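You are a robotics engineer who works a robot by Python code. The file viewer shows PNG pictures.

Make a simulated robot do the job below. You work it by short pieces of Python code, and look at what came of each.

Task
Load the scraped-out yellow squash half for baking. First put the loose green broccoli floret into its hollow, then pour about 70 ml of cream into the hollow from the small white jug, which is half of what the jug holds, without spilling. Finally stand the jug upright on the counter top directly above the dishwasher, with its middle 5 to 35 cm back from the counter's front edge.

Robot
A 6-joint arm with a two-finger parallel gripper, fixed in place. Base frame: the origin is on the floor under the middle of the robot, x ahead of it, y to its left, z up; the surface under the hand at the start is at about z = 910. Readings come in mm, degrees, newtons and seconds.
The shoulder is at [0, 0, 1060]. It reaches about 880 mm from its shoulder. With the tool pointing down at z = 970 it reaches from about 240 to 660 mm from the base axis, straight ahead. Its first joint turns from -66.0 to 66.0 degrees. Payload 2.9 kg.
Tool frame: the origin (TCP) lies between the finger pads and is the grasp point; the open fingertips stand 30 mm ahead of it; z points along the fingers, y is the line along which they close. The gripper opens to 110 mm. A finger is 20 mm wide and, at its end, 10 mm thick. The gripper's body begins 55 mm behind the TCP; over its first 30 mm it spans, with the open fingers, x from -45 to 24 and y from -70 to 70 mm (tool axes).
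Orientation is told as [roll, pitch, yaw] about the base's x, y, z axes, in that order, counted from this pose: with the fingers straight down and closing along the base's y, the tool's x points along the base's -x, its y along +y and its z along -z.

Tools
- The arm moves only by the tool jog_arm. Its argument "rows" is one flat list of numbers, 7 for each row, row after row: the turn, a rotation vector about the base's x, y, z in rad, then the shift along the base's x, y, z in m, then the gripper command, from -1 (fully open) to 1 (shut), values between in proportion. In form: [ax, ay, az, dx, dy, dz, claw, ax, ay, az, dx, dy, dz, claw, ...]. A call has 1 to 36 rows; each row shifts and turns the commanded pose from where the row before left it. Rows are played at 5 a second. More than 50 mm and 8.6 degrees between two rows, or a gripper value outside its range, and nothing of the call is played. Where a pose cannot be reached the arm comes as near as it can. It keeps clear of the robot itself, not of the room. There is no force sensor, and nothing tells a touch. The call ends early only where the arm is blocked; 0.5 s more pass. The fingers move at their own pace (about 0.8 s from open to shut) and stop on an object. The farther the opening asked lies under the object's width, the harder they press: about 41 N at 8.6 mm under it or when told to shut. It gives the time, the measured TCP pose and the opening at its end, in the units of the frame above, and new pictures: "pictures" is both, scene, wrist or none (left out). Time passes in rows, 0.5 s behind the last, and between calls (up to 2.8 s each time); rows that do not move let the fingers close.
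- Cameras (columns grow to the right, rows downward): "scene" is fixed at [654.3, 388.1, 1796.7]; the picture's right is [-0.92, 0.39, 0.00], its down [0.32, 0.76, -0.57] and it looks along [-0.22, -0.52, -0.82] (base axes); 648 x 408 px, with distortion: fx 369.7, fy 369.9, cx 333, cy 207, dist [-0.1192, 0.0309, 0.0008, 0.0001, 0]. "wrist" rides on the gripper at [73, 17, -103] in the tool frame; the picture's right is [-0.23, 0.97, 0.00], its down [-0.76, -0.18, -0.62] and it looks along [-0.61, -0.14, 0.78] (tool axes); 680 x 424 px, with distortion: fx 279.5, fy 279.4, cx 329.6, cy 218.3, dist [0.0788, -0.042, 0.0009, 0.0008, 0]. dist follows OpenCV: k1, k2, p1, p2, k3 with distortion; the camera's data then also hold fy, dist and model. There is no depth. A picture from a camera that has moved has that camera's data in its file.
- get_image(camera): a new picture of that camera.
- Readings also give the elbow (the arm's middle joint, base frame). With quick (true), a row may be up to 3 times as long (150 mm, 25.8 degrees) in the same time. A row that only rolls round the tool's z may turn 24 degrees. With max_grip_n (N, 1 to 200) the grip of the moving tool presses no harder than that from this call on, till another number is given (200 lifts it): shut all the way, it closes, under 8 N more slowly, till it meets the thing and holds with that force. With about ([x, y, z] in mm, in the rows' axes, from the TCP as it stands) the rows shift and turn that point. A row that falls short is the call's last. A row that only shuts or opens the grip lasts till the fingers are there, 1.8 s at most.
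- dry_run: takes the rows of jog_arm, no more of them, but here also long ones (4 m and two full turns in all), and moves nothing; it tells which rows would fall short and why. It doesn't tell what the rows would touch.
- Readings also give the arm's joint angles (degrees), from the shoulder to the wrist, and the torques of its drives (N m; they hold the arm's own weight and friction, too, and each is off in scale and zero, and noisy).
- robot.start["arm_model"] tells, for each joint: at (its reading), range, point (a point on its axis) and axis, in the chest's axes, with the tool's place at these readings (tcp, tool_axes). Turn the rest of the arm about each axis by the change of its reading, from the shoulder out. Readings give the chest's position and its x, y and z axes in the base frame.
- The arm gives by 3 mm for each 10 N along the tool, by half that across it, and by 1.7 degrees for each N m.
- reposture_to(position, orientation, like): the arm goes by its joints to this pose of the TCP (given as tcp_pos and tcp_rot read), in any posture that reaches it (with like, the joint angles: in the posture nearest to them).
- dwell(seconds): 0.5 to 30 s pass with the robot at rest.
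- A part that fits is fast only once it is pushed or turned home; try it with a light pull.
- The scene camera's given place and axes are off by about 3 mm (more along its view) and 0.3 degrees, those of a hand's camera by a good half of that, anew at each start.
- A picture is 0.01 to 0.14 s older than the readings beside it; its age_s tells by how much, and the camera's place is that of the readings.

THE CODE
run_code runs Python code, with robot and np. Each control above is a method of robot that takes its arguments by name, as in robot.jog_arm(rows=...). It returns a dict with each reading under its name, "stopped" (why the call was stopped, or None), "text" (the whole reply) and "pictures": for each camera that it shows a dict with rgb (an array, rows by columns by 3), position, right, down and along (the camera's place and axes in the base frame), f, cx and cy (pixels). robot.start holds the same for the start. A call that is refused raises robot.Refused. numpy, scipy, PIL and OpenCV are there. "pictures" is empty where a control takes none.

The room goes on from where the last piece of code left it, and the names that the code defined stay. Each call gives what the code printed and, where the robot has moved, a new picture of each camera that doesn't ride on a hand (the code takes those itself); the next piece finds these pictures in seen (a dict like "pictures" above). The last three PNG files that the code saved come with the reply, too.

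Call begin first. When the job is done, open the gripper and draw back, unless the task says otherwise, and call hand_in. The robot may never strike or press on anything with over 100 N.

Request:
begin()

```text
The code runs in /workdir/runs/start0.
time_s: 0.0
tcp_pos: [423.7, -248.1, 1198.6]
tcp_rot: [0.0, 0.0, 0.0]
gripper_width: 109.7
joint angles: [30.5, 24.3, 0.0, 68.0, -1.3, 87.8, -29.2]
joint torques: [0.03, -12.48, 0.71, -5.67, -0.02, 0.12, 0.02]
elbow: [154.8, -93.0, 1382.6]
chest position: [-0.1, 0.5, 1060.3]
chest axes: [[1.0, 0.0002, 0.0], [-0.0002, 1.0, 0.0], [0.0, 0.0, 1.0]]
at 0 s; pictures: scene
```

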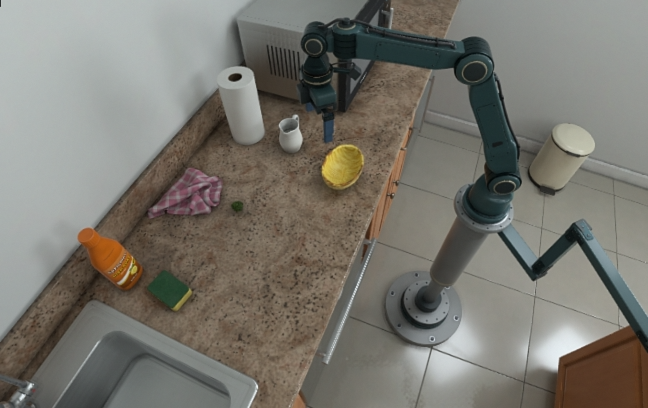

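```python
import numpy as np, cv2, json
from PIL import Image
print({k:(v if k!='pictures' else list(v.keys())) for k,v in robot.start.items()})
s=robot.get_image(camera='scene'); w=robot.get_image(camera='wrist')
print(s.keys()); print(s['text']); print(w['text'])
ps=s['pictures']['scene']; pw=w['pictures']['wrist']
print({k:v for k,v in ps.items() if k!='rgb'})
print({k:v for k,v in pw.items() if k!='rgb'})
Image.fromarray(ps['rgb']).resize((648*2,408*2),Image.LANCZOS).save('s.png')
Image.fromarray(pw['rgb']).resize((680*2,424*2),Image.LANCZOS).save('w.png')
```

```text
{'stopped': None, 'text': 'time_s: 0.0\ntcp_pos: [423.7, -248.1, 1198.6]\ntcp_rot: [0.0, 0.0, 0.0]\ngripper_width: 109.7\njoint angles: [30.5, 24.3, 0.0, 68.0, -1.3, 87.8, -29.2]\njoint torques: [0.03, -12.48, 0.71, -5.67, -0.02, 0.12, 0.02]\nelbow: [154.8, -93.0, 1382.6]\nchest position: [-0.1, 0.5, 1060.3]\nchest axes: [[1.0, 0.0002, 0.0], [-0.0002, 1.0, 0.0], [0.0, 0.0, 1.0]]', 'time_s': 0.0, 'tcp_pos': [423.7, -248.1, 1198.6], 'tcp_rot': [0.0, 0.0, 0.0], 'gripper_width': 109.7, 'joint angles': [30.5, 24.3, 0.0, 68.0, -1.3, 87.8, -29.2], 'joint torques': [0.03, -12.48, 0.71, -5.67, -0.02, 0.12, 0.02], 'elbow': [154.8, -93.0, 1382.6], 'chest position': [-0.1, 0.5, 1060.3], 'chest axes': [[1.0, 0.0002, 0.0], [-0.0002, 1.0, 0.0], [0.0, 0.0, 1.0]], 'pictures': ['scene', 'wrist'], 'arm_model': {'at': [30.54, 24.26, 0.0, 67.97, -1.35, 87.78, -29.2], 'range': [[-64.0, 64.0], [-84.0, 118.0], [0.0, 0.0], [2.0, 147.0], [-84.0, 84.0], [-115.0, 115.0], [-172.0, 172.0]], 'point': [[0.0, 0.0, -119.0], [0.0, 0.0, 0.0], [39.0, -23.0, 100.4], [152.8, -90.1, 322.8], [370.8, -218.8, 342.1], [423.7, -248.3, 339.7], [423.7, -248.2, 273.7]], 'axis': [[0.0, 0.0, -1.0], [0.5081, 0.8613, 0.0], [0.0, 0.0, 0.0], [0.5081, 0.8613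, 0.0], [-0.0335, 0.0198, -0.9992], [0.4877, 0.873, 0.0009], [0.0003, 0.0009, -1.0]], 'slides': [False, False, False, False, False, False, False], 'tcp': [423.7, -248.1, 138.7], 'tool_axes': [[-1.0, -0.0002, -0.0003], [-0.0002, 1.0, 0.0009], [0.0003, 0.0009, -1.0]]}}
dict_keys(['stopped', 'text', 'taken', 'pictures'])
taken
taken
{'position': array([ 654.3,  388.1, 1796.7]), 'right': array([-0.9208,  0.3901,  0.    ]), 'down': array([ 0.3214,  0.7585, -0.5669]), 'along': array([-0.2211, -0.5219, -0.8238]), 'f': 369.7, 'cx': 333.0, 'cy': 207.0, 'fy': 369.9, 'dist': array([-1.192e-01,  3.090e-02,  8.000e-04,  1.000e-04,  0.000e+00]), 'model': 'radial', 'age_s': 0.038}
{'position': array([ 349.8, -231.2, 1301.5]), 'right': array([2.268e-01, 9.739e-01, 5.000e-04]), 'down': array([ 0.761 , -0.1775,  0.624 ]), 'along': array([ 0.6078, -0.1412, -0.7814]), 'f': 279.5, 'cx': 329.6, 'cy': 218.3, 'fy': 279.4, 'dist': array([ 0.0788, -0.042 ,  0.0009,  0.0008,  0.    ]), 'model': 'radial', 'age_s': 0.031}
at 0 s; pictures: s.png, w.png
```

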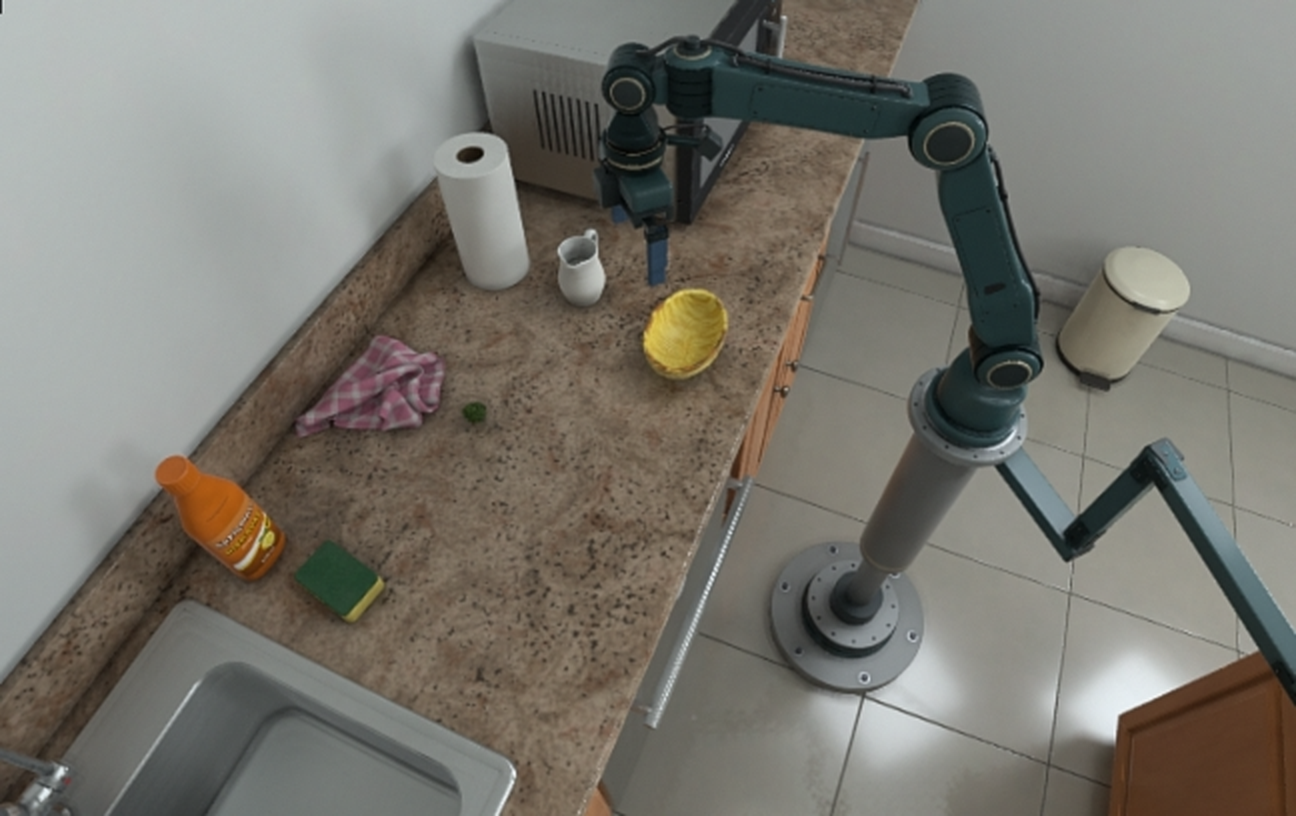

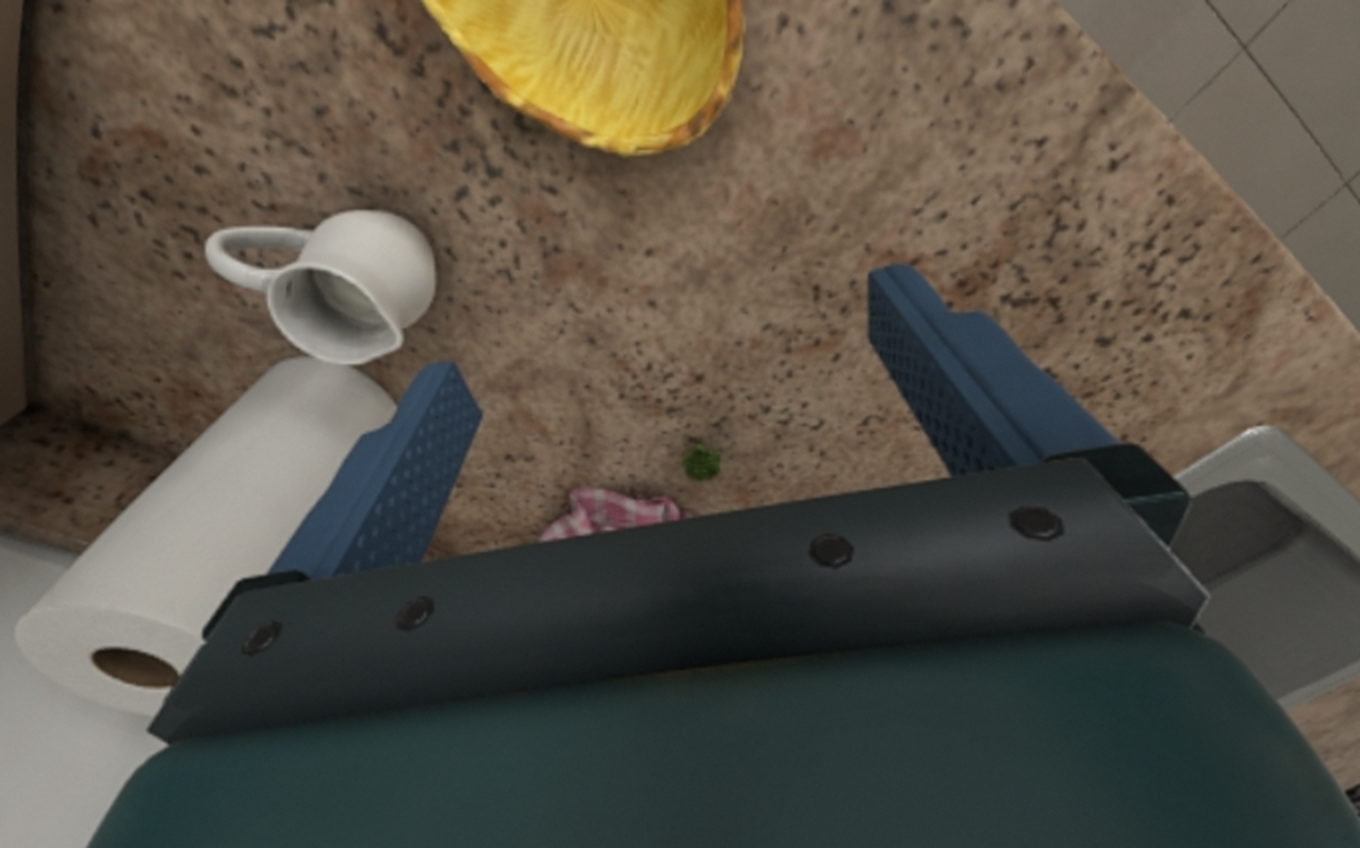

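```python
from scipy.spatial.transform import Rotation as Rot
def K(p): return np.array([[p['f'],0,p['cx']],[0,p.get('fy',p['f']),p['cy']],[0,0,1.]])
def Rc(p): return np.array([p['right'],p['down'],p['along']])
def ray(p,u,v):
    x=cv2.undistortPointsIter(np.array([[[u,v]]],float),K(p),np.array(p['dist'],float),None,None,(3,100,1e-9))[0,0]
    d=Rc(p).T@np.array([x[0],x[1],1.]); return np.array(p['position'],float),d/np.linalg.norm(d)
def onz(p,u,v,z=910):
    o,d=ray(p,u,v); return o+d*(z-o[2])/d[2]
def proj(p,P):
    P=np.atleast_2d(np.array(P,float)); Q=(P-p['position'])@Rc(p).T
    return cv2.projectPoints(Q,np.zeros(3),np.zeros(3),K(p),np.array(p['dist'],float))[0][:,0]
def tri(obs):
    A=np.zeros((3,3));b=np.zeros(3);rs=[]
    for p,u,v in obs:
        o,d=ray(p,u,v);M=np.eye(3)-np.outer(d,d);A+=M;b+=M@o;rs.append((o,M))
    X=np.linalg.solve(A,b); return X,[round(float(np.linalg.norm(M@(X-o))),1) for o,M in rs]
def crop(p,u0,v0,u1,v1,k,name):
    im=Image.fromarray(p['rgb']).crop((u0,v0,u1,v1)).resize(((u1-u0)*k,(v1-v0)*k),Image.BICUBIC); im.save(name); return im
def ortho(p,x0,x1,y0,y1,z=910,res=1.0,name=None,grid=50):
    # image up=+x, left=+y
    xs=np.arange(x1,x0,-res); ys=np.arange(y1,y0,-res)
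    X,Y=np.meshgrid(xs,ys,indexing='ij'); P=np.stack([X,Y,np.full_like(X,z,dtype=float)],-1).reshape(-1,3)
    Q=(P-p['position'])@Rc(p).T; a=Q[:,0]/Q[:,2]; b=Q[:,1]/Q[:,2]; r2=a*a+b*b
    k1,k2,p1,p2,k3=p['dist']; f=1+k1*r2+k2*r2**2
    u=(a*f+2*p1*a*b+p2*(r2+2*a*a))*p['f']+p['cx']; v=(b*f+p1*(r2+2*b*b)+2*p2*a*b)*p['fy']+p['cy']
    bad=(Q[:,2]<=0)|(r2>2.3); u[bad]=-9; v[bad]=-9
    im=cv2.remap(p['rgb'],u.reshape(X.shape).astype('f4'),v.reshape(X.shape).astype('f4'),cv2.INTER_CUBIC).copy()
    if grid:
        for x in range(int(np.ceil(x0/grid))*grid,int(x1),grid):
            r=int((x1-x)/res); im[r:r+1,::3]=(0,255,255); cv2.putText(im,str(x),(2,r),0,0.4,(0,255,255),1)
        for y in range(int(np.ceil(y0/grid))*grid,int(y1),grid):
            c=int((y1-y)/res); im[::3,c:c+1]=(0,255,255); cv2.putText(im,str(y),(c,12),0,0.4,(0,255,255),1)
    if name: Image.fromarray(im).save(name)
    return im
np.set_printoptions(precision=1,suppress=True)
ps0,pw0=ps,pw
print('broc',tri([(ps,237,205.7),(pw,351,230.5)]))
print('spout',tri([(ps,281,124),(pw,200,171)]))
for n,(u,v) in dict(sq=(342,168),jug=(291,144),e1=(300,390),e2=(365,235),e3=(430,70),towel=(248,133)).items(): print(n,onz(ps,u,v))
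ortho(ps,0,1100,-800,500,910,1.0,'o.png',100)
crop(ps,260,95,380,200,8,'c.png')
crop(ps,270,200,410,408,5,'d.png')
```

```text
broc (array([ 673.1, -268.8,  933. ]), [1.7, 1.7])
spout (array([ 471.9, -411.4, 1037.6]), [13.8, 13.8])
sq [ 332.2 -299.6  910. ]
jug [ 445.7 -461.6  910. ]
e1 [676.  251.4 910. ]
e2 [371.4 -52.4 910. ]
e3 [-207.1 -639.7  910. ]
towel [ 564.3 -570.1  910. ]
at 0 s; pictures: o.png, c.png, d.png
```

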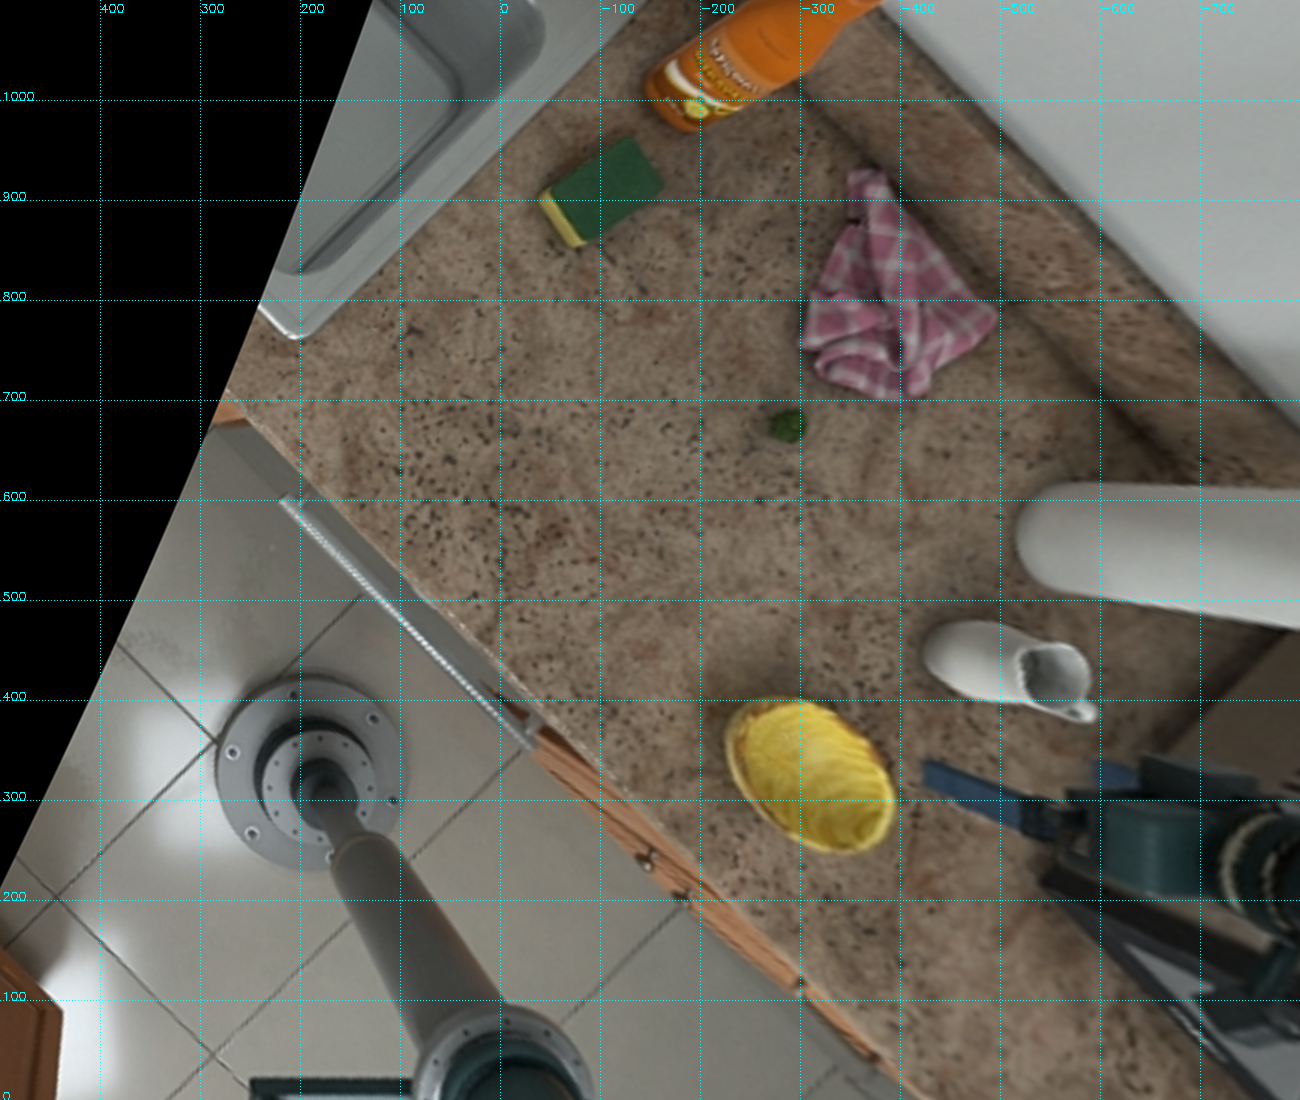

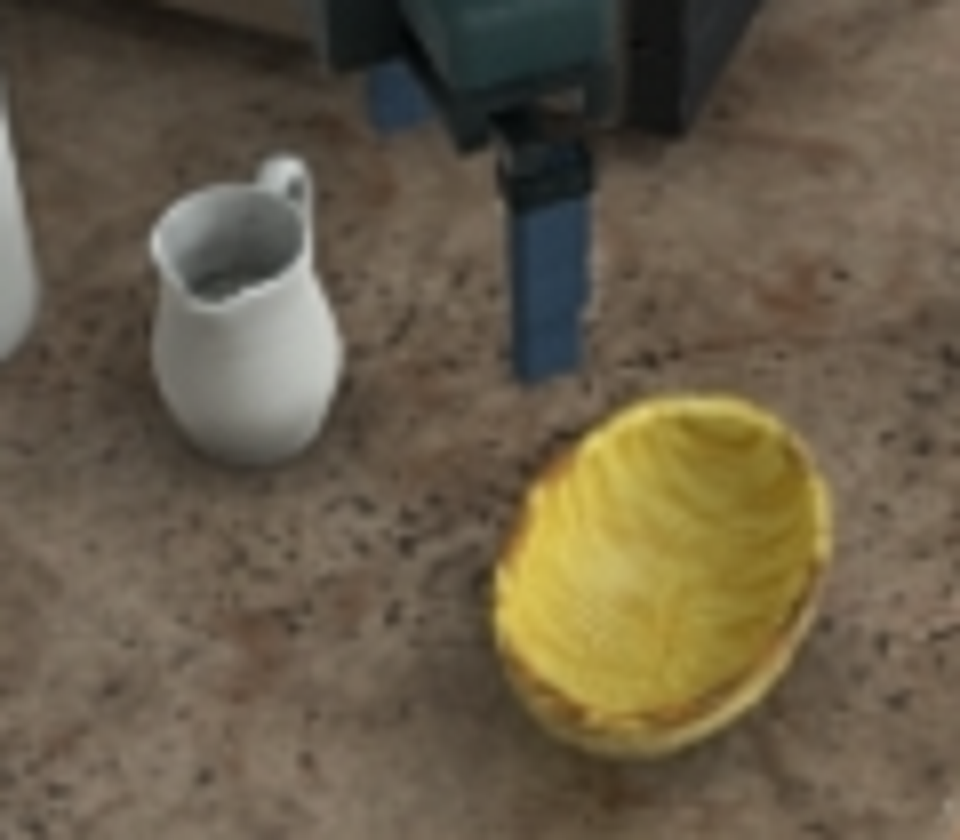

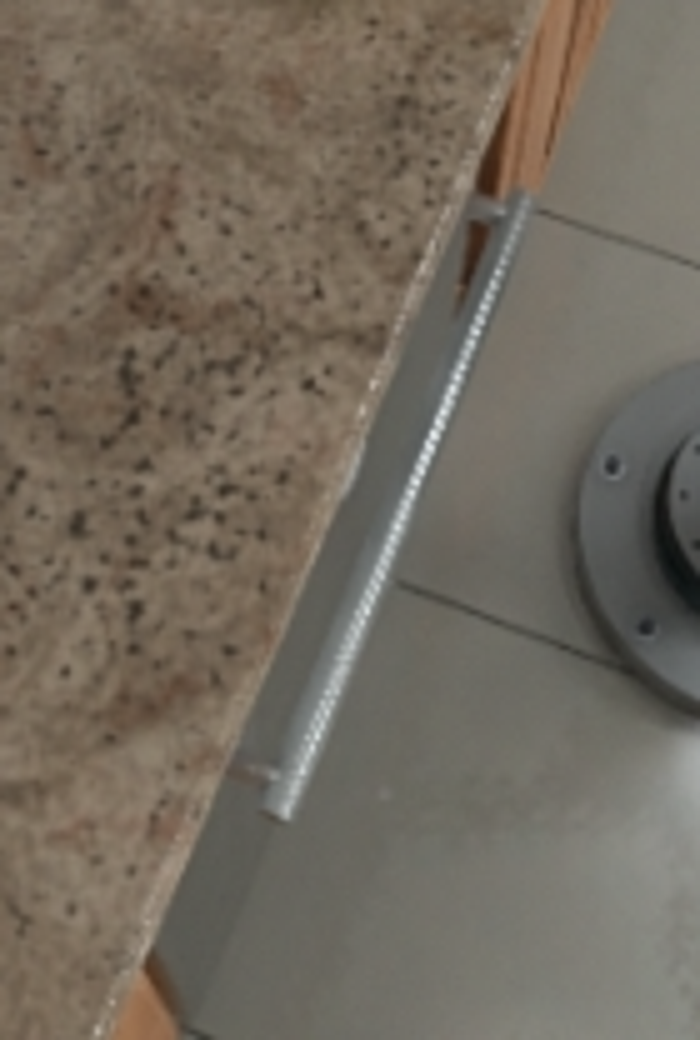

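```python
from scipy.optimize import least_squares
R0=np.diag([-1.,1,-1])
def rpy2R(r): return Rot.from_euler('xyz',r,degrees=True).as_matrix()@R0
def R2rpy(R): return Rot.from_matrix(R@R0.T).as_euler('xyz',degrees=True)
def rot(ax,deg):
    ax=np.array(ax,float); return Rot.from_rotvec(ax/np.linalg.norm(ax)*np.radians(deg)).as_matrix()
def ori(yaw,tilt=0,roll=0):
    # yaw: heading; tilt: fingers lean outward along the heading; roll about tool z
    return rot([0,0,1],yaw)@rot([0,1,0],-tilt)@R0@rot([0,0,1],roll)
AM=robot.start['arm_model']; CH=np.array([-0.1,0.5,1060.3])
def fk(q,allp=False):
    R=np.eye(3);t=np.zeros(3);pts=[]
    for i in range(7):
        p=np.array(AM['point'][i]);pts.append(R@p+t+CH)
        if i==2: continue
        Ri=rot(AM['axis'][i],q[i]-AM['at'][i]); t=t+R@(p-Ri@p); R=R@Ri
    P=R@np.array(AM['tcp'])+t+CH; Rt=R@np.array(AM['tool_axes']).T
    return (P,Rt,pts) if allp else (P,Rt)
LO=np.array([r[0] for r in AM['range']]);HI=np.array([r[1] for r in AM['range']]);IDX=[0,1,3,4,5,6]
def ik(P,R,q0):
    def f(x):
        q=np.zeros(7);q[IDX]=x;p,r=fk(q)
        return np.r_[p-P,200*Rot.from_matrix(r@R.T).as_rotvec()]
    x0=np.clip(np.array(q0,float)[IDX],LO[IDX]+.01,HI[IDX]-.01)
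    s=least_squares(f,x0,bounds=(LO[IDX],HI[IDX]));q=np.zeros(7);q[IDX]=s.x
    return q,float(np.linalg.norm(s.fun))
ST=dict(P=np.array(robot.start['tcp_pos']),R=rpy2R(robot.start['tcp_rot']),g=-1.,q=robot.start['joint angles'],last=robot.start)
def upd(r,pr=True):
    ST['last']=r; ST['q']=r['joint angles']; ST['Pm']=np.array(r['tcp_pos']); ST['Rm']=rpy2R(r['tcp_rot'])
    if pr: print('t',r['time_s'],'pos',r['tcp_pos'],'rot',r['tcp_rot'],'w',r['gripper_width'],'q',r['joint angles'],'tq',r['joint torques'],'stop',r['stopped'],'err',ST['Pm']-ST['P'],round(np.degrees(Rot.from_matrix(ST['Rm']@ST['R'].T).magnitude()),2))
def poses2rows(poses,g):
    rows=[];P,R=ST['P'],ST['R']
    for Pn,Rn in poses:
        rows+=list(Rot.from_matrix(Rn@R.T).as_rotvec())+list((Pn-P)/1000)+[g];P,R=Pn,Rn
    return [float(x) for x in rows]
def line(P1,R1,v=30,w=6,P0=None,Ra=None,smooth=True):
    P0=ST['P'] if P0 is None else P0; Ra=ST['R'] if Ra is None else Ra
    P1=np.array(P1,float); rv=Rot.from_matrix(R1@Ra.T).as_rotvec()
    n=max(np.linalg.norm(P1-P0)/v,np.degrees(np.linalg.norm(rv))/w); n=max(1,int(np.ceil(n*(1.58 if smooth else 1))))
    s=np.arange(1,n+1)/n
    if smooth: s=(1-np.cos(np.pi*s))/2
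    return [(P0+(P1-P0)*a,Rot.from_rotvec(rv*a).as_matrix()@Ra) for a in s]
def play(poses,g=None,pics='none',pr=True,**kw):
    if g is not None: ST['g']=g
    for i in range(0,len(poses),36):
        ch=poses[i:i+36]; k=dict(kw)
        if pics!='none' and i+36>=len(poses): k['pictures']=pics
        r=robot.jog_arm(rows=poses2rows(ch,ST['g']),**k)
        ST['P'],ST['R']=ch[-1]; upd(r,pr)
        if r['stopped']:
            print(r['text']); raise RuntimeError('stopped')
    return r
def go(P,R=None,g=None,v=40,w=7,**kw):
    return play(line(P,ST['R'] if R is None else R,v,w),g,**kw)
def dry(poses):
    r=robot.dry_run(rows=poses2rows(poses,ST['g'])); print(r['text']); return r
V={}
def snap(name,k=2,cam='wrist',save=True):
    p=robot.get_image(camera=cam)['pictures'][cam]; p['tcp']=ST['Pm'].copy(); p['Rt']=ST['Rm'].copy(); V[name]=p
    if save: Image.fromarray(p['rgb']).resize((p['rgb'].shape[1]*k,p['rgb'].shape[0]*k),Image.BICUBIC).save(name+'.png')
    return p
upd(robot.start)
for n,(u,v) in dict(mw1=(343,111),mw2=(258,92),mw3=(392,40)).items(): print(n,onz(ps,u,v))
for z in (1100,1150,1200): print(z,onz(ps,235,77,z),onz(ps,237,20,z))
for P,R in [((400,-330,1180),ori(-45,-10)),((330,-380,1150),ori(-45,0))]:
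    print(ik(np.array(P),R,ST['q']))
```

```text
t 0.0 pos [423.7, -248.1, 1198.6] rot [0.0, 0.0, 0.0] w 109.7 q [30.5, 24.3, 0.0, 68.0, -1.3, 87.8, -29.2] tq [0.03, -12.48, 0.71, -5.67, -0.02, 0.12, 0.02] stop None err [0. 0. 0.] 0.0
mw1 [ 220.6 -543.9  910. ]
mw2 [ 471.7 -770.9  910. ]
mw3 [-170.9 -893.9  910. ]
1100 [ 556.7 -624.9 1100. ] [ 466.8 -972.9 1100. ]
1150 [ 563.7 -552.2 1150. ] [ 480.2 -875.2 1150. ]
1200 [ 570.7 -479.5 1200. ] [ 493.7 -777.5 1200. ]
(array([ 39.4,  36.6,   0. ,  51.3,   4.7, 102. ,   1. ]), 6.768494692243195e-14)
(array([49.1, 26.6,  0. , 73.2,  0. , 80.2, -4.1]), 6.606994251907763e-14)
at 0 s; pictures: none, as the robot has not moved
```

```python
go((370,-290,1170),ori(-40,-18)); snap('a1')
go((400,-400,1150),ori(-45,-12)); snap('a2')
```

```text
t 2.9 pos [370.5, -290.4, 1171.1] rot [0.1, 18.1, -39.8] w 109.7 q [38.0, 31.9, 0.0, 62.5, 2.9, 103.7, -1.0] tq [0.15, -13.05, 0.64, -5.71, 0.03, 0.47, 0.01] stop None err [ 0.5 -0.4  1.1] 0.22
t 4.3 pos [401.3, -401.6, 1150.5] rot [0.3, 12.1, -44.9] w 109.7 q [45.0, 51.1, 0.0, 29.7, 0.4, 111.3, -0.5] tq [0.1, -17.36, 0.81, -4.88, -0.1, 0.27, 0.08] stop None err [ 1.3 -1.6  0.5] 0.31
at 4 s; pictures: scene, a1.png, a2.png
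```

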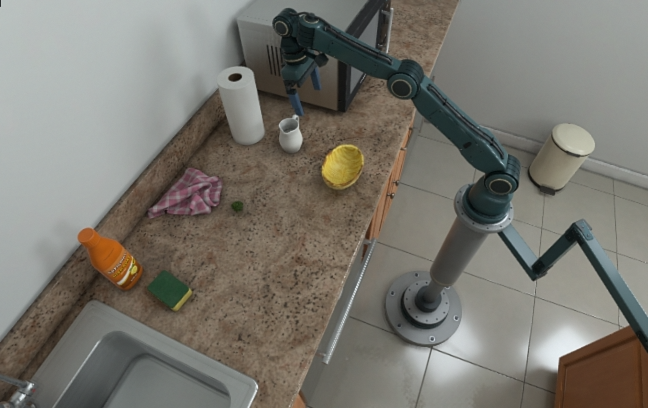

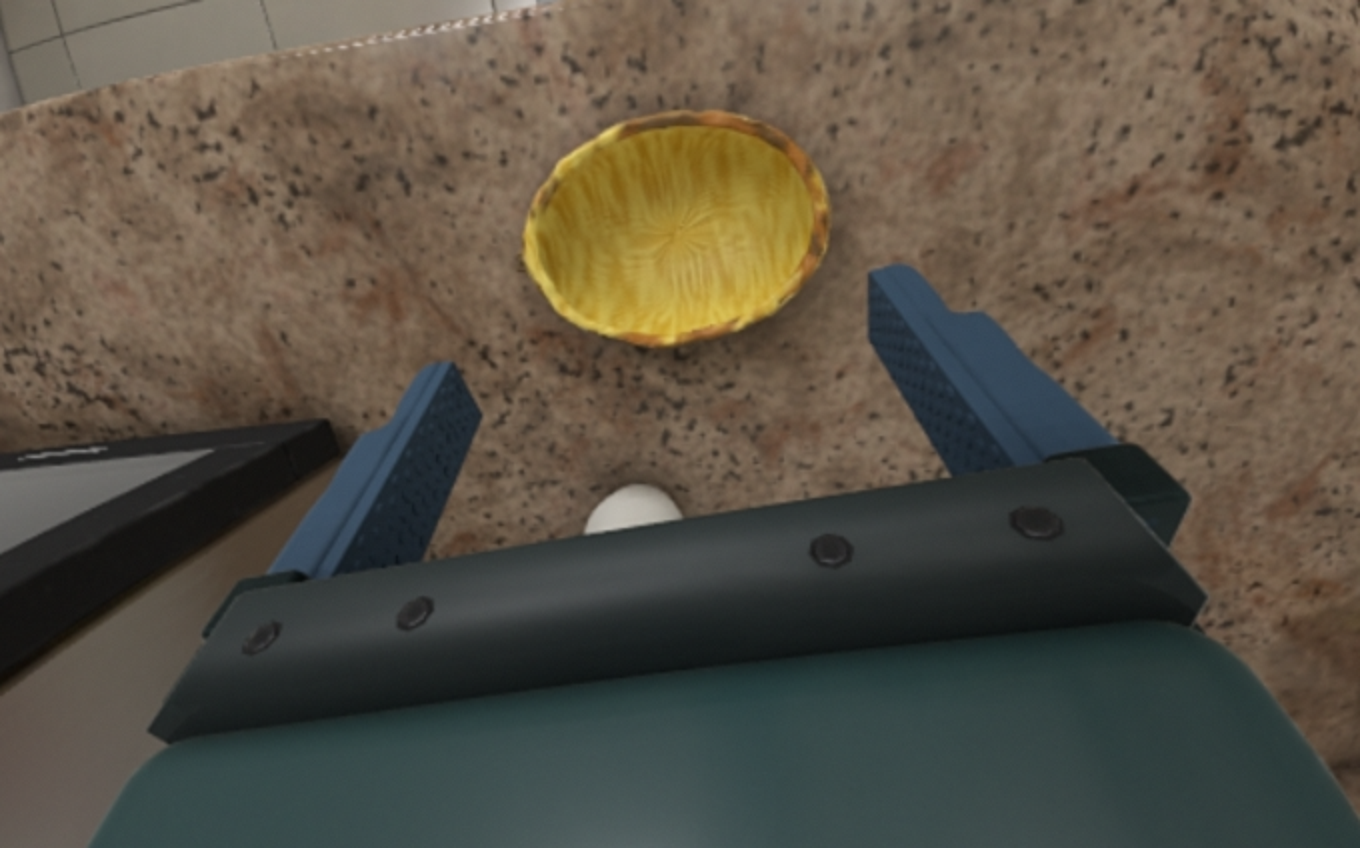

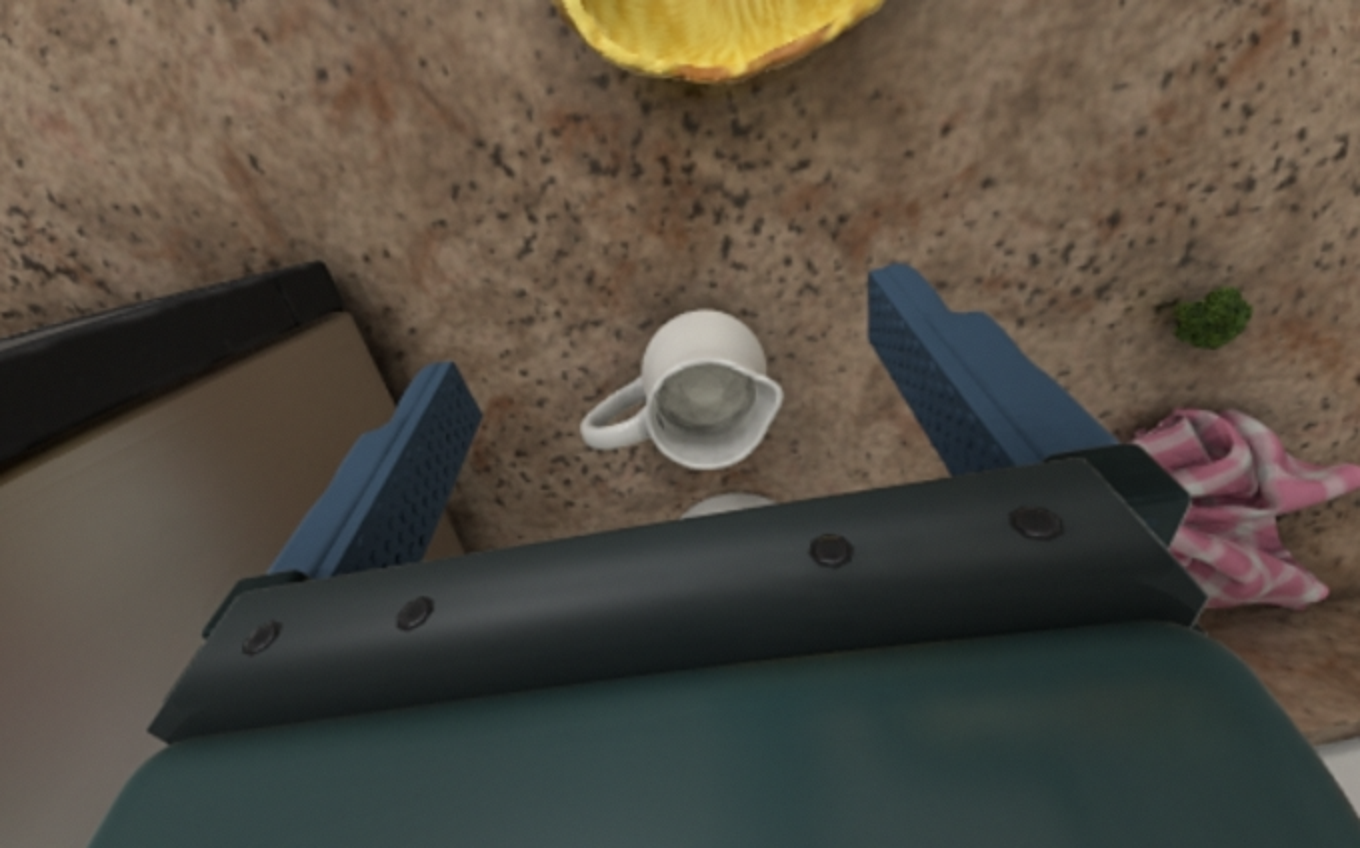

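```python
go((425,-430,1085),ori(-45,-8)); snap('a3',save=False)
go((400,-400,1110),ori(-45,5))
go((370,-325,1075),ori(-42,-15)); snap('a4')
go((345,-305,1070),ori(-42,0)); snap('a5')
go((385,-265,1075),ori(-60,-10)); snap('a6',save=False)
go((330,-345,1075),ori(-30,-10)); snap('a7',save=False)
crop(V['a3'],240,60,460,270,5,'c.png')
```

```text
t 5.4 pos [426.2, -430.0, 1084.5] rot [0.1, 7.8, -44.8] w 109.7 q [45.3, 56.4, 0.0, 30.7, -0.3, 100.9, 0.0] tq [-0.17, -17.81, 0.65, -5.39, 0.0, 0.13, -0.01] stop None err [ 1.2  0.  -0.5] 0.29
t 6.6 pos [400.4, -400.3, 1109.0] rot [0.1, -5.2, -45.0] w 109.7 q [45.1, 35.2, 0.0, 66.2, -0.6, 73.4, 0.4] tq [-0.12, -14.2, 0.89, -5.94, 0.05, 0.09, 0.0] stop None err [ 0.4 -0.3 -1. ] 0.22
t 7.9 pos [370.9, -323.8, 1073.2] rot [-0.2, 14.9, -42.0] w 109.7 q [41.4, 35.7, 0.0, 73.0, -0.8, 86.1, 1.4] tq [0.25, -14.62, 0.7, -5.46, -0.11, 0.35, 0.08] stop None err [ 0.9  1.2 -1.8] 0.22
t 9.1 pos [344.2, -303.9, 1070.1] rot [-0.2, 0.1, -42.0] w 109.7 q [41.2, 22.6, 0.0, 94.5, 0.4, 62.8, 0.4] tq [0.37, -11.7, 0.69, -5.39, 0.01, 0.17, -0.02] stop None err [-0.8  1.1  0.1] 0.22
t 10.6 pos [385.1, -264.2, 1075.1] rot [-0.2, 9.8, -59.9] w 109.7 q [37.9, 28.6, 0.0, 84.6, -14.3, 75.5, 35.7] tq [0.17, -12.54, 0.67, -5.54, -0.22, 0.18, 0.05] stop None err [0.1 0.8 0.1] 0.31
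t 12.4 pos [330.3, -346.5, 1074.3] rot [0.3, 10.3, -30.0] w 109.7 q [43.9, 30.7, 0.0, 81.1, 11.1, 78.0, -24.4] tq [-0.18, -13.53, 0.8, -5.41, 0.07, 0.33, 0.01] stop None err [ 0.3 -1.5 -0.7] 0.42
at 12 s; pictures: scene, a4.png, a5.png, c.png
```

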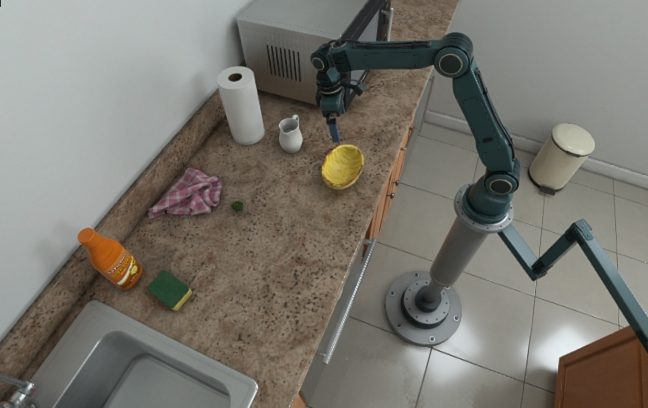

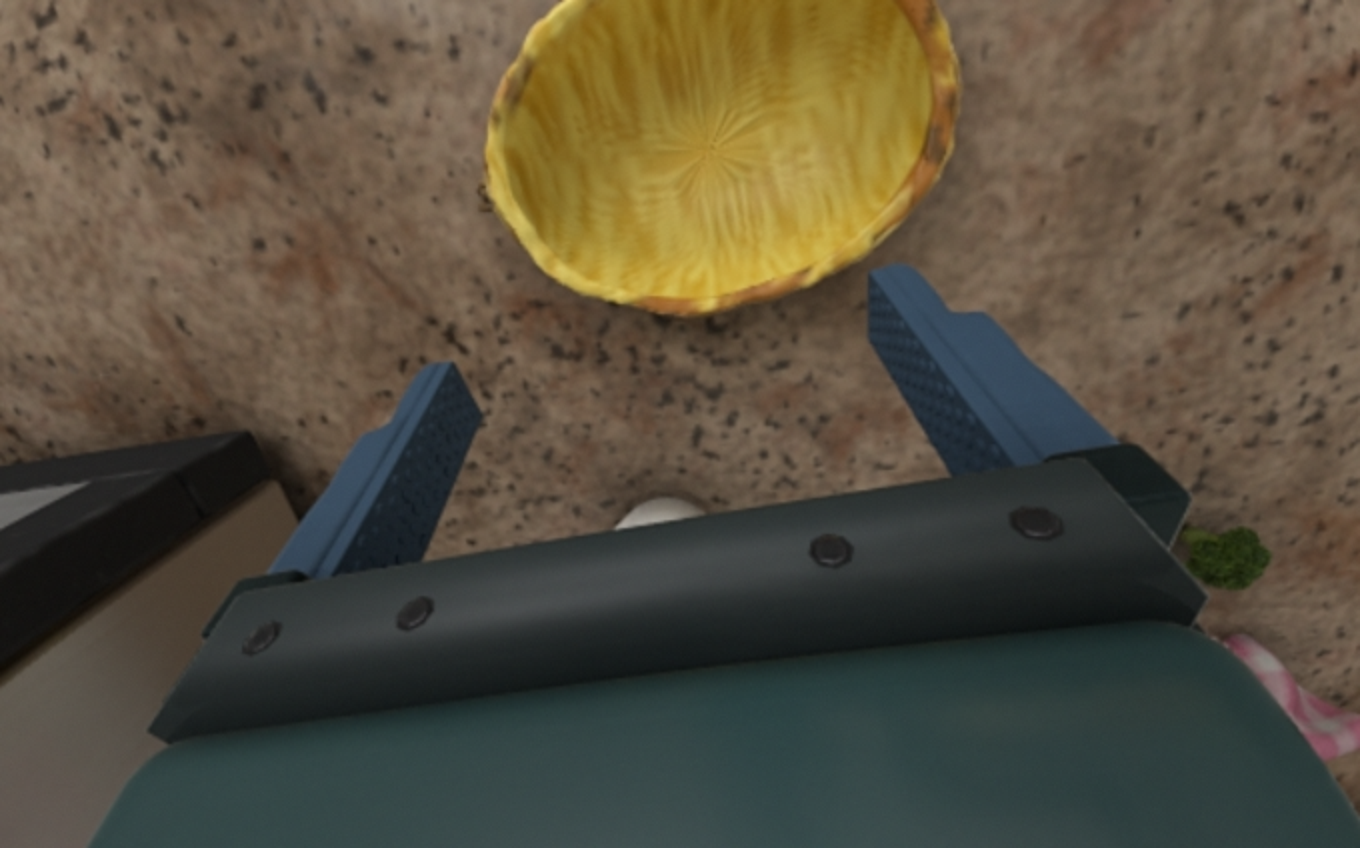

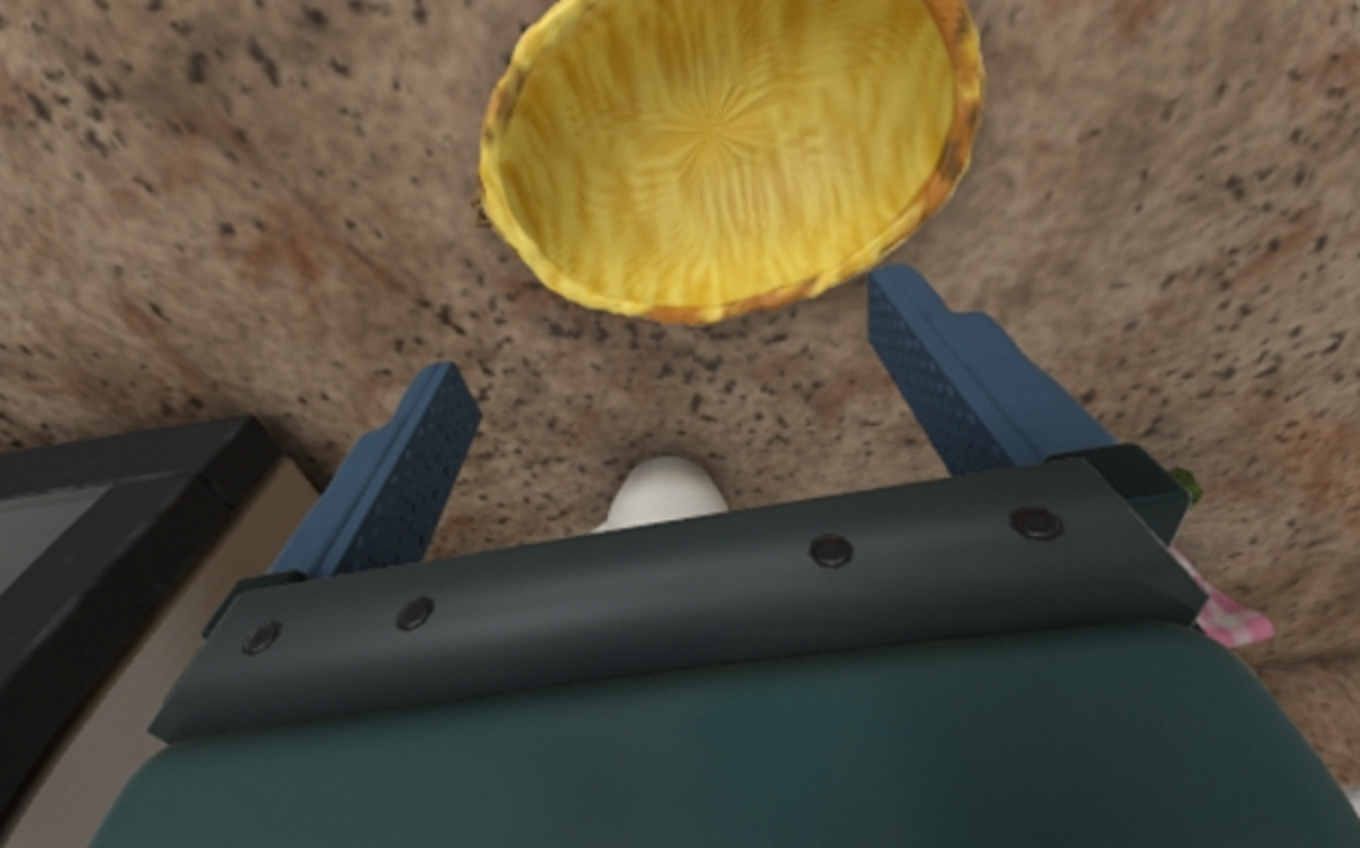

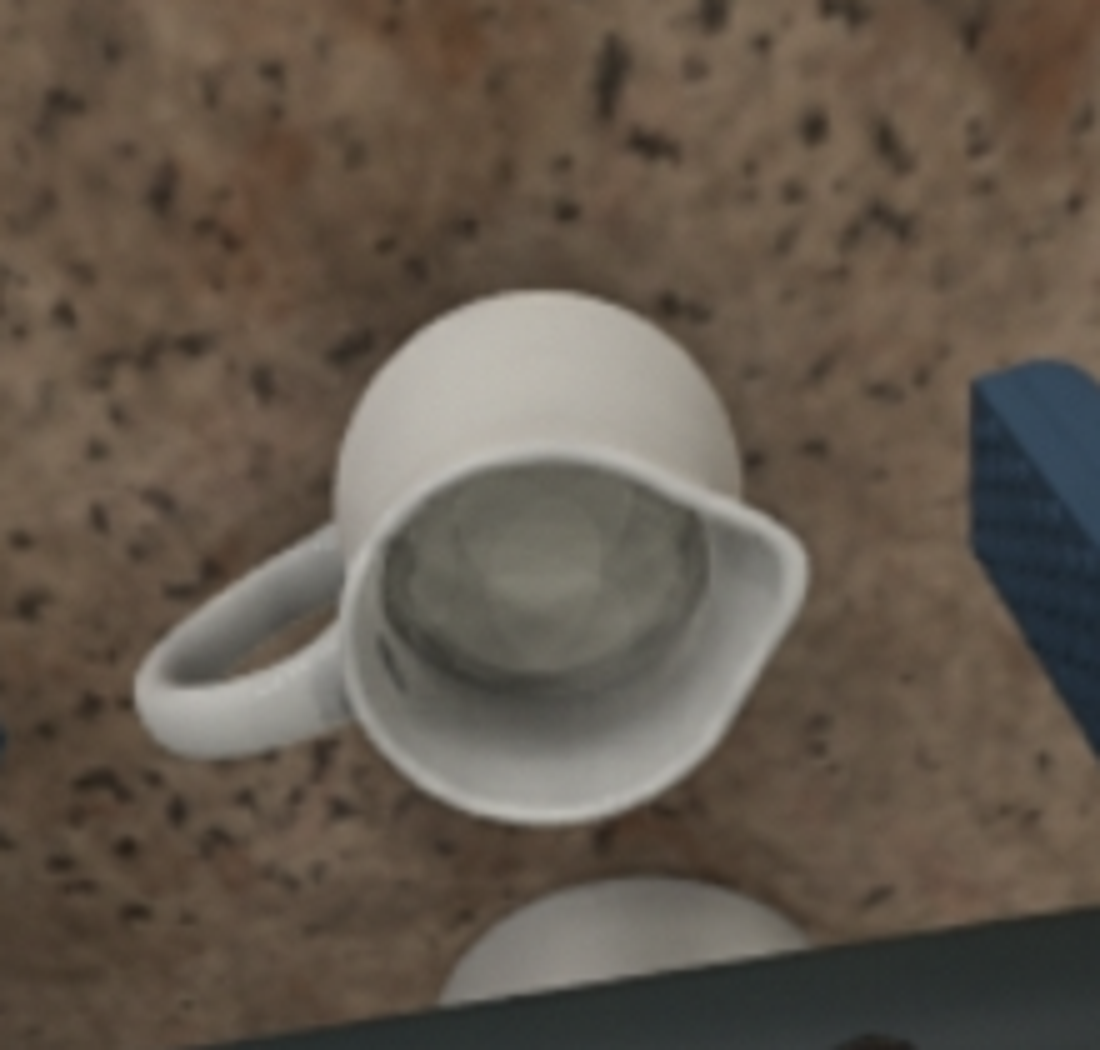

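```python
print('sq bottom',tri([(V['a1'],339,117),(V['a4'],355,75.5),(V['a5'],355,64.5)]))
print('rim brown',tri([(V['a2'],352,36),(V['a4'],335,152),(V['a5'],341,157.5)]))
go((375,-390,1065),ori(-45,30)); snap('j1',save=False)
go((365,-380,1030),ori(-45,50)); snap('j2',save=False)
crop(V['j1'],230,40,470,270,4,'c.png');crop(V['j2'],230,40,470,270,4,'d.png')
```

```text
sq bottom (array([ 345.8, -269.6,  911.8]), [1.1, 1.0, 1.0])
rim brown (array([ 367.2, -324.1,  964. ]), [1.4, 0.2, 1.4])
t 14.7 pos [375.5, -389.7, 1065.5] rot [-0.1, -29.9, -44.7] w 109.7 q [46.4, 22.0, 0.0, 101.7, -0.7, 26.4, -1.1] tq [-0.26, -12.13, 0.89, -5.88, 0.04, -0.39, -0.02] stop None err [0.5 0.3 0.5] 0.28
t 16.0 pos [365.4, -379.1, 1030.3] rot [-0.1, -50.0, -44.9] w 109.7 q [46.8, 21.4, 0.0, 121.5, -1.5, -12.8, -1.5] tq [0.65, -10.6, 0.71, -4.66, -0.12, -0.74, -0.01] stop None err [0.4 0.9 0.3] 0.07
at 16 s; pictures: scene, c.png, d.png
```

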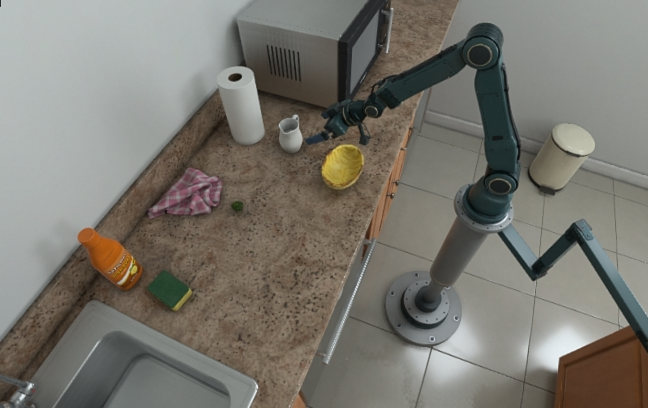

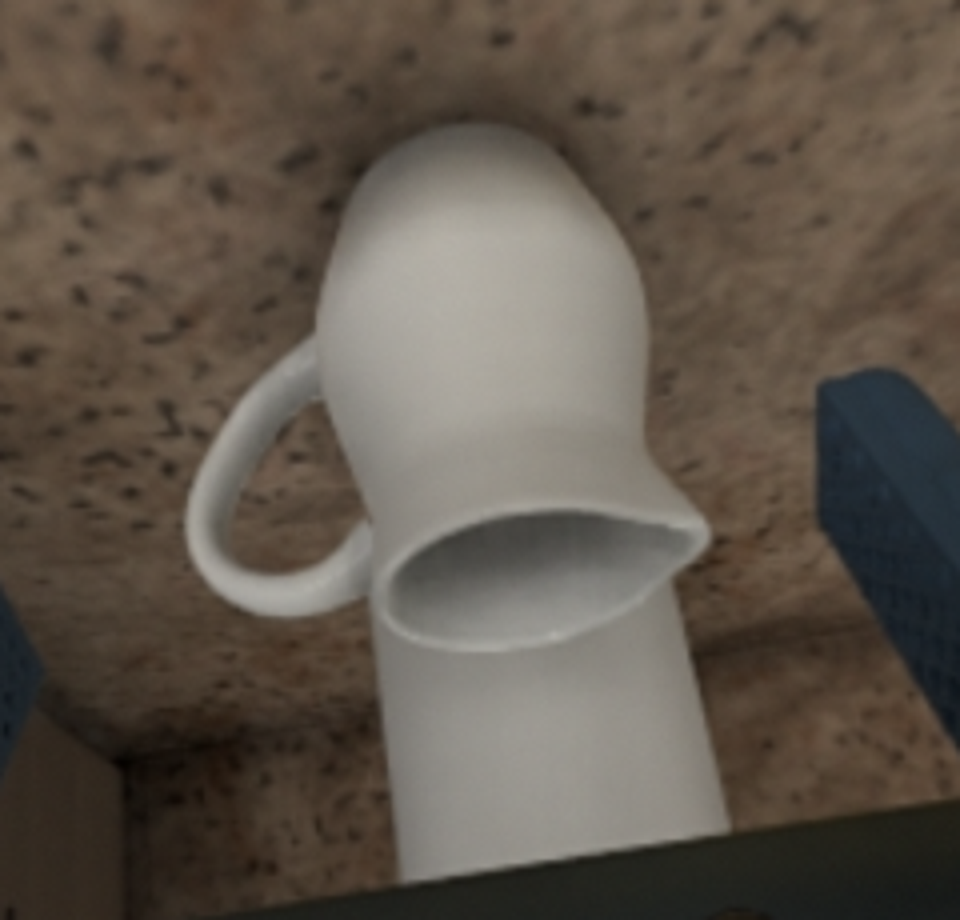

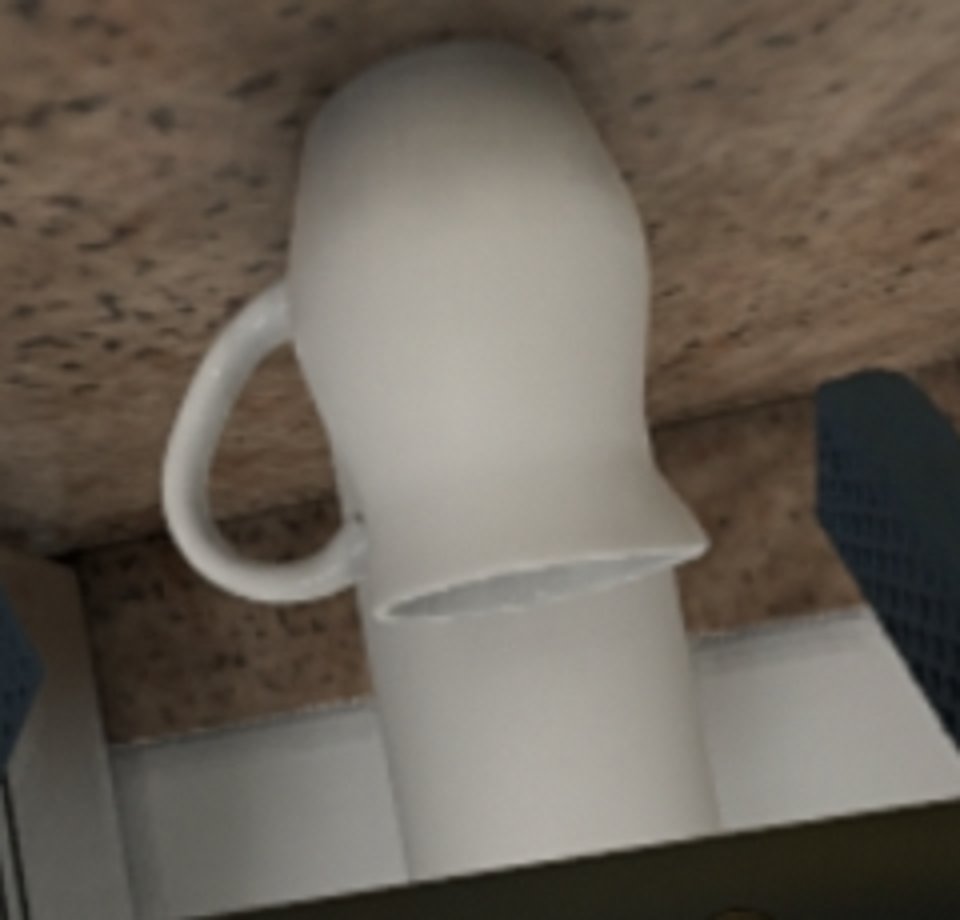

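```python
def cp(u,v,u0,v0,k): return (u0+(u+.5)/k-.5, v0+(v+.5)/k-.5)
sp=tri([(V['a3'],*cp(803,568,240,60,5)),(V['j1'],*cp(707,533,230,40,4)),(V['j2'],*cp(706,545,230,40,4)),(V['a2'],390.5,196.5),(pw0,200,171)]);print('spout',sp)
print('back rim',tri([(V['a3'],*cp(348,660,240,60,5)),(V['j1'],*cp(380,607,230,40,4)),(V['j2'],*cp(378,613,230,40,4))]))
# counter height by feature matches
sift=cv2.SIFT_create(contrastThreshold=0.015)
def feats(p):
    g=cv2.resize(cv2.cvtColor(p['rgb'],cv2.COLOR_RGB2GRAY),None,fx=2,fy=2,interpolation=cv2.INTER_CUBIC)
    k,d=sift.detectAndCompute(g,None); return (np.array([x.pt for x in k])+.5)/2-.5-0.125,d
V['w0']=pw0
F={n:feats(V[n]) for n in ['w0','a1','a2','a3','a4','a5','a6','a7','j1']}
bf=cv2.BFMatcher(); M=[]
ns=list(F)
for i,a in enumerate(ns):
    for b in ns[i+1:]:
        if np.linalg.norm(V[a]['position']-V[b]['position'])<50: continue
        zs=[]
        for m,n in bf.knnMatch(F[a][1],F[b][1],k=2):
            if m.distance<0.7*n.distance:
                ua,ub=F[a][0][m.queryIdx],F[b][0][m.trainIdx]
                X,e=tri([(V[a],*ua),(V[b],*ub)])
                if max(e)<2.5 and 895<X[2]<925: zs.append(X[2]); M.append((a,b,ua,ub,X))
        if len(zs)>15: print(a,b,len(zs),round(np.median(zs),1),round(np.std(zs),1))
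def plane(p,C,e1,e2,a0,a1,b0,b1,res=0.2,name=None,grid=10):
    A,B=np.meshgrid(np.arange(a0,a1,res),np.arange(b1,b0,-res)); P=np.array(C)+A[...,None]*np.array(e1)+B[...,None]*np.array(e2)
    Q=(P.reshape(-1,3)-p['position'])@Rc(p).T; a=Q[:,0]/Q[:,2]; b=Q[:,1]/Q[:,2]; r2=a*a+b*b
    k1,k2,p1,p2,k3=p['dist']; f=1+k1*r2+k2*r2**2
    u=(a*f+2*p1*a*b+p2*(r2+2*a*a))*p['f']+p['cx']; v=(b*f+p1*(r2+2*b*b)+2*p2*a*b)*p['fy']+p['cy']
    im=cv2.remap(p['rgb'],u.reshape(A.shape).astype('f4'),v.reshape(A.shape).astype('f4'),cv2.INTER_CUBIC).copy()
    if grid:
        for x in range(int(np.ceil(a0/grid))*grid,int(a1),grid):
            c=int((x-a0)/res); im[::4,c:c+1]=(0,255,255); cv2.putText(im,str(x),(c,12),0,0.4,(0,255,255),1)
        for y in range(int(np.ceil(b0/grid))*grid,int(b1),grid):
            r=int((b1-y)/res); im[r:r+1,::4]=(0,255,255); cv2.putText(im,str(y),(2,r),0,0.4,(0,255,255),1)
    if name: Image.fromarray(im).save(name)
    return im
```

```text
spout (array([ 472.9, -415.6, 1010.8]), [0.6, 0.6, 0.9, 0.7, 1.7])
back rim (array([ 425.7, -462. , 1012.5]), [0.1, 0.2, 0.2])
w0 a2 403 905.4 1.8
w0 a3 246 907.4 3.0
w0 a4 293 901.0 3.8
w0 a5 275 905.8 2.4
w0 a6 155 908.6 4.1
w0 a7 331 901.8 2.5
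w0 j1 166 914.8 2.0
a1 a2 574 903.1 1.4
a1 a3 191 906.3 1.3
a1 a4 407 907.9 8.8
a1 a5 483 912.8 2.1
a1 a6 791 908.0 2.8
a1 a7 571 910.5 4.8
a1 j1 78 920.2 2.1
a2 a3 610 909.7 4.8
a2 a4 618 906.1 2.4
a2 a5 460 908.8 0.8
a2 a6 488 905.1 1.1
a2 a7 623 905.7 0.8
a2 j1 156 913.5 0.5
a3 a4 211 908.7 0.8
a3 a5 173 909.5 0.4
a3 a6 108 906.6 1.8
a3 a7 211 907.2 0.9
a3 j1 222 914.0 0.6
a4 a5 773 908.6 2.3
a4 a6 739 907.8 3.2
a4 a7 776 902.1 3.1
a4 j1 76 917.8 2.1
a5 a6 571 912.3 2.9
a5 a7 771 912.0 2.4
a5 j1 52 915.3 3.6
a6 a7 488 908.8 3.0
a6 j1 27 915.9 1.9
a7 j1 81 920.9 2.1
at 16 s; pictures: none, as the robot has not moved
```

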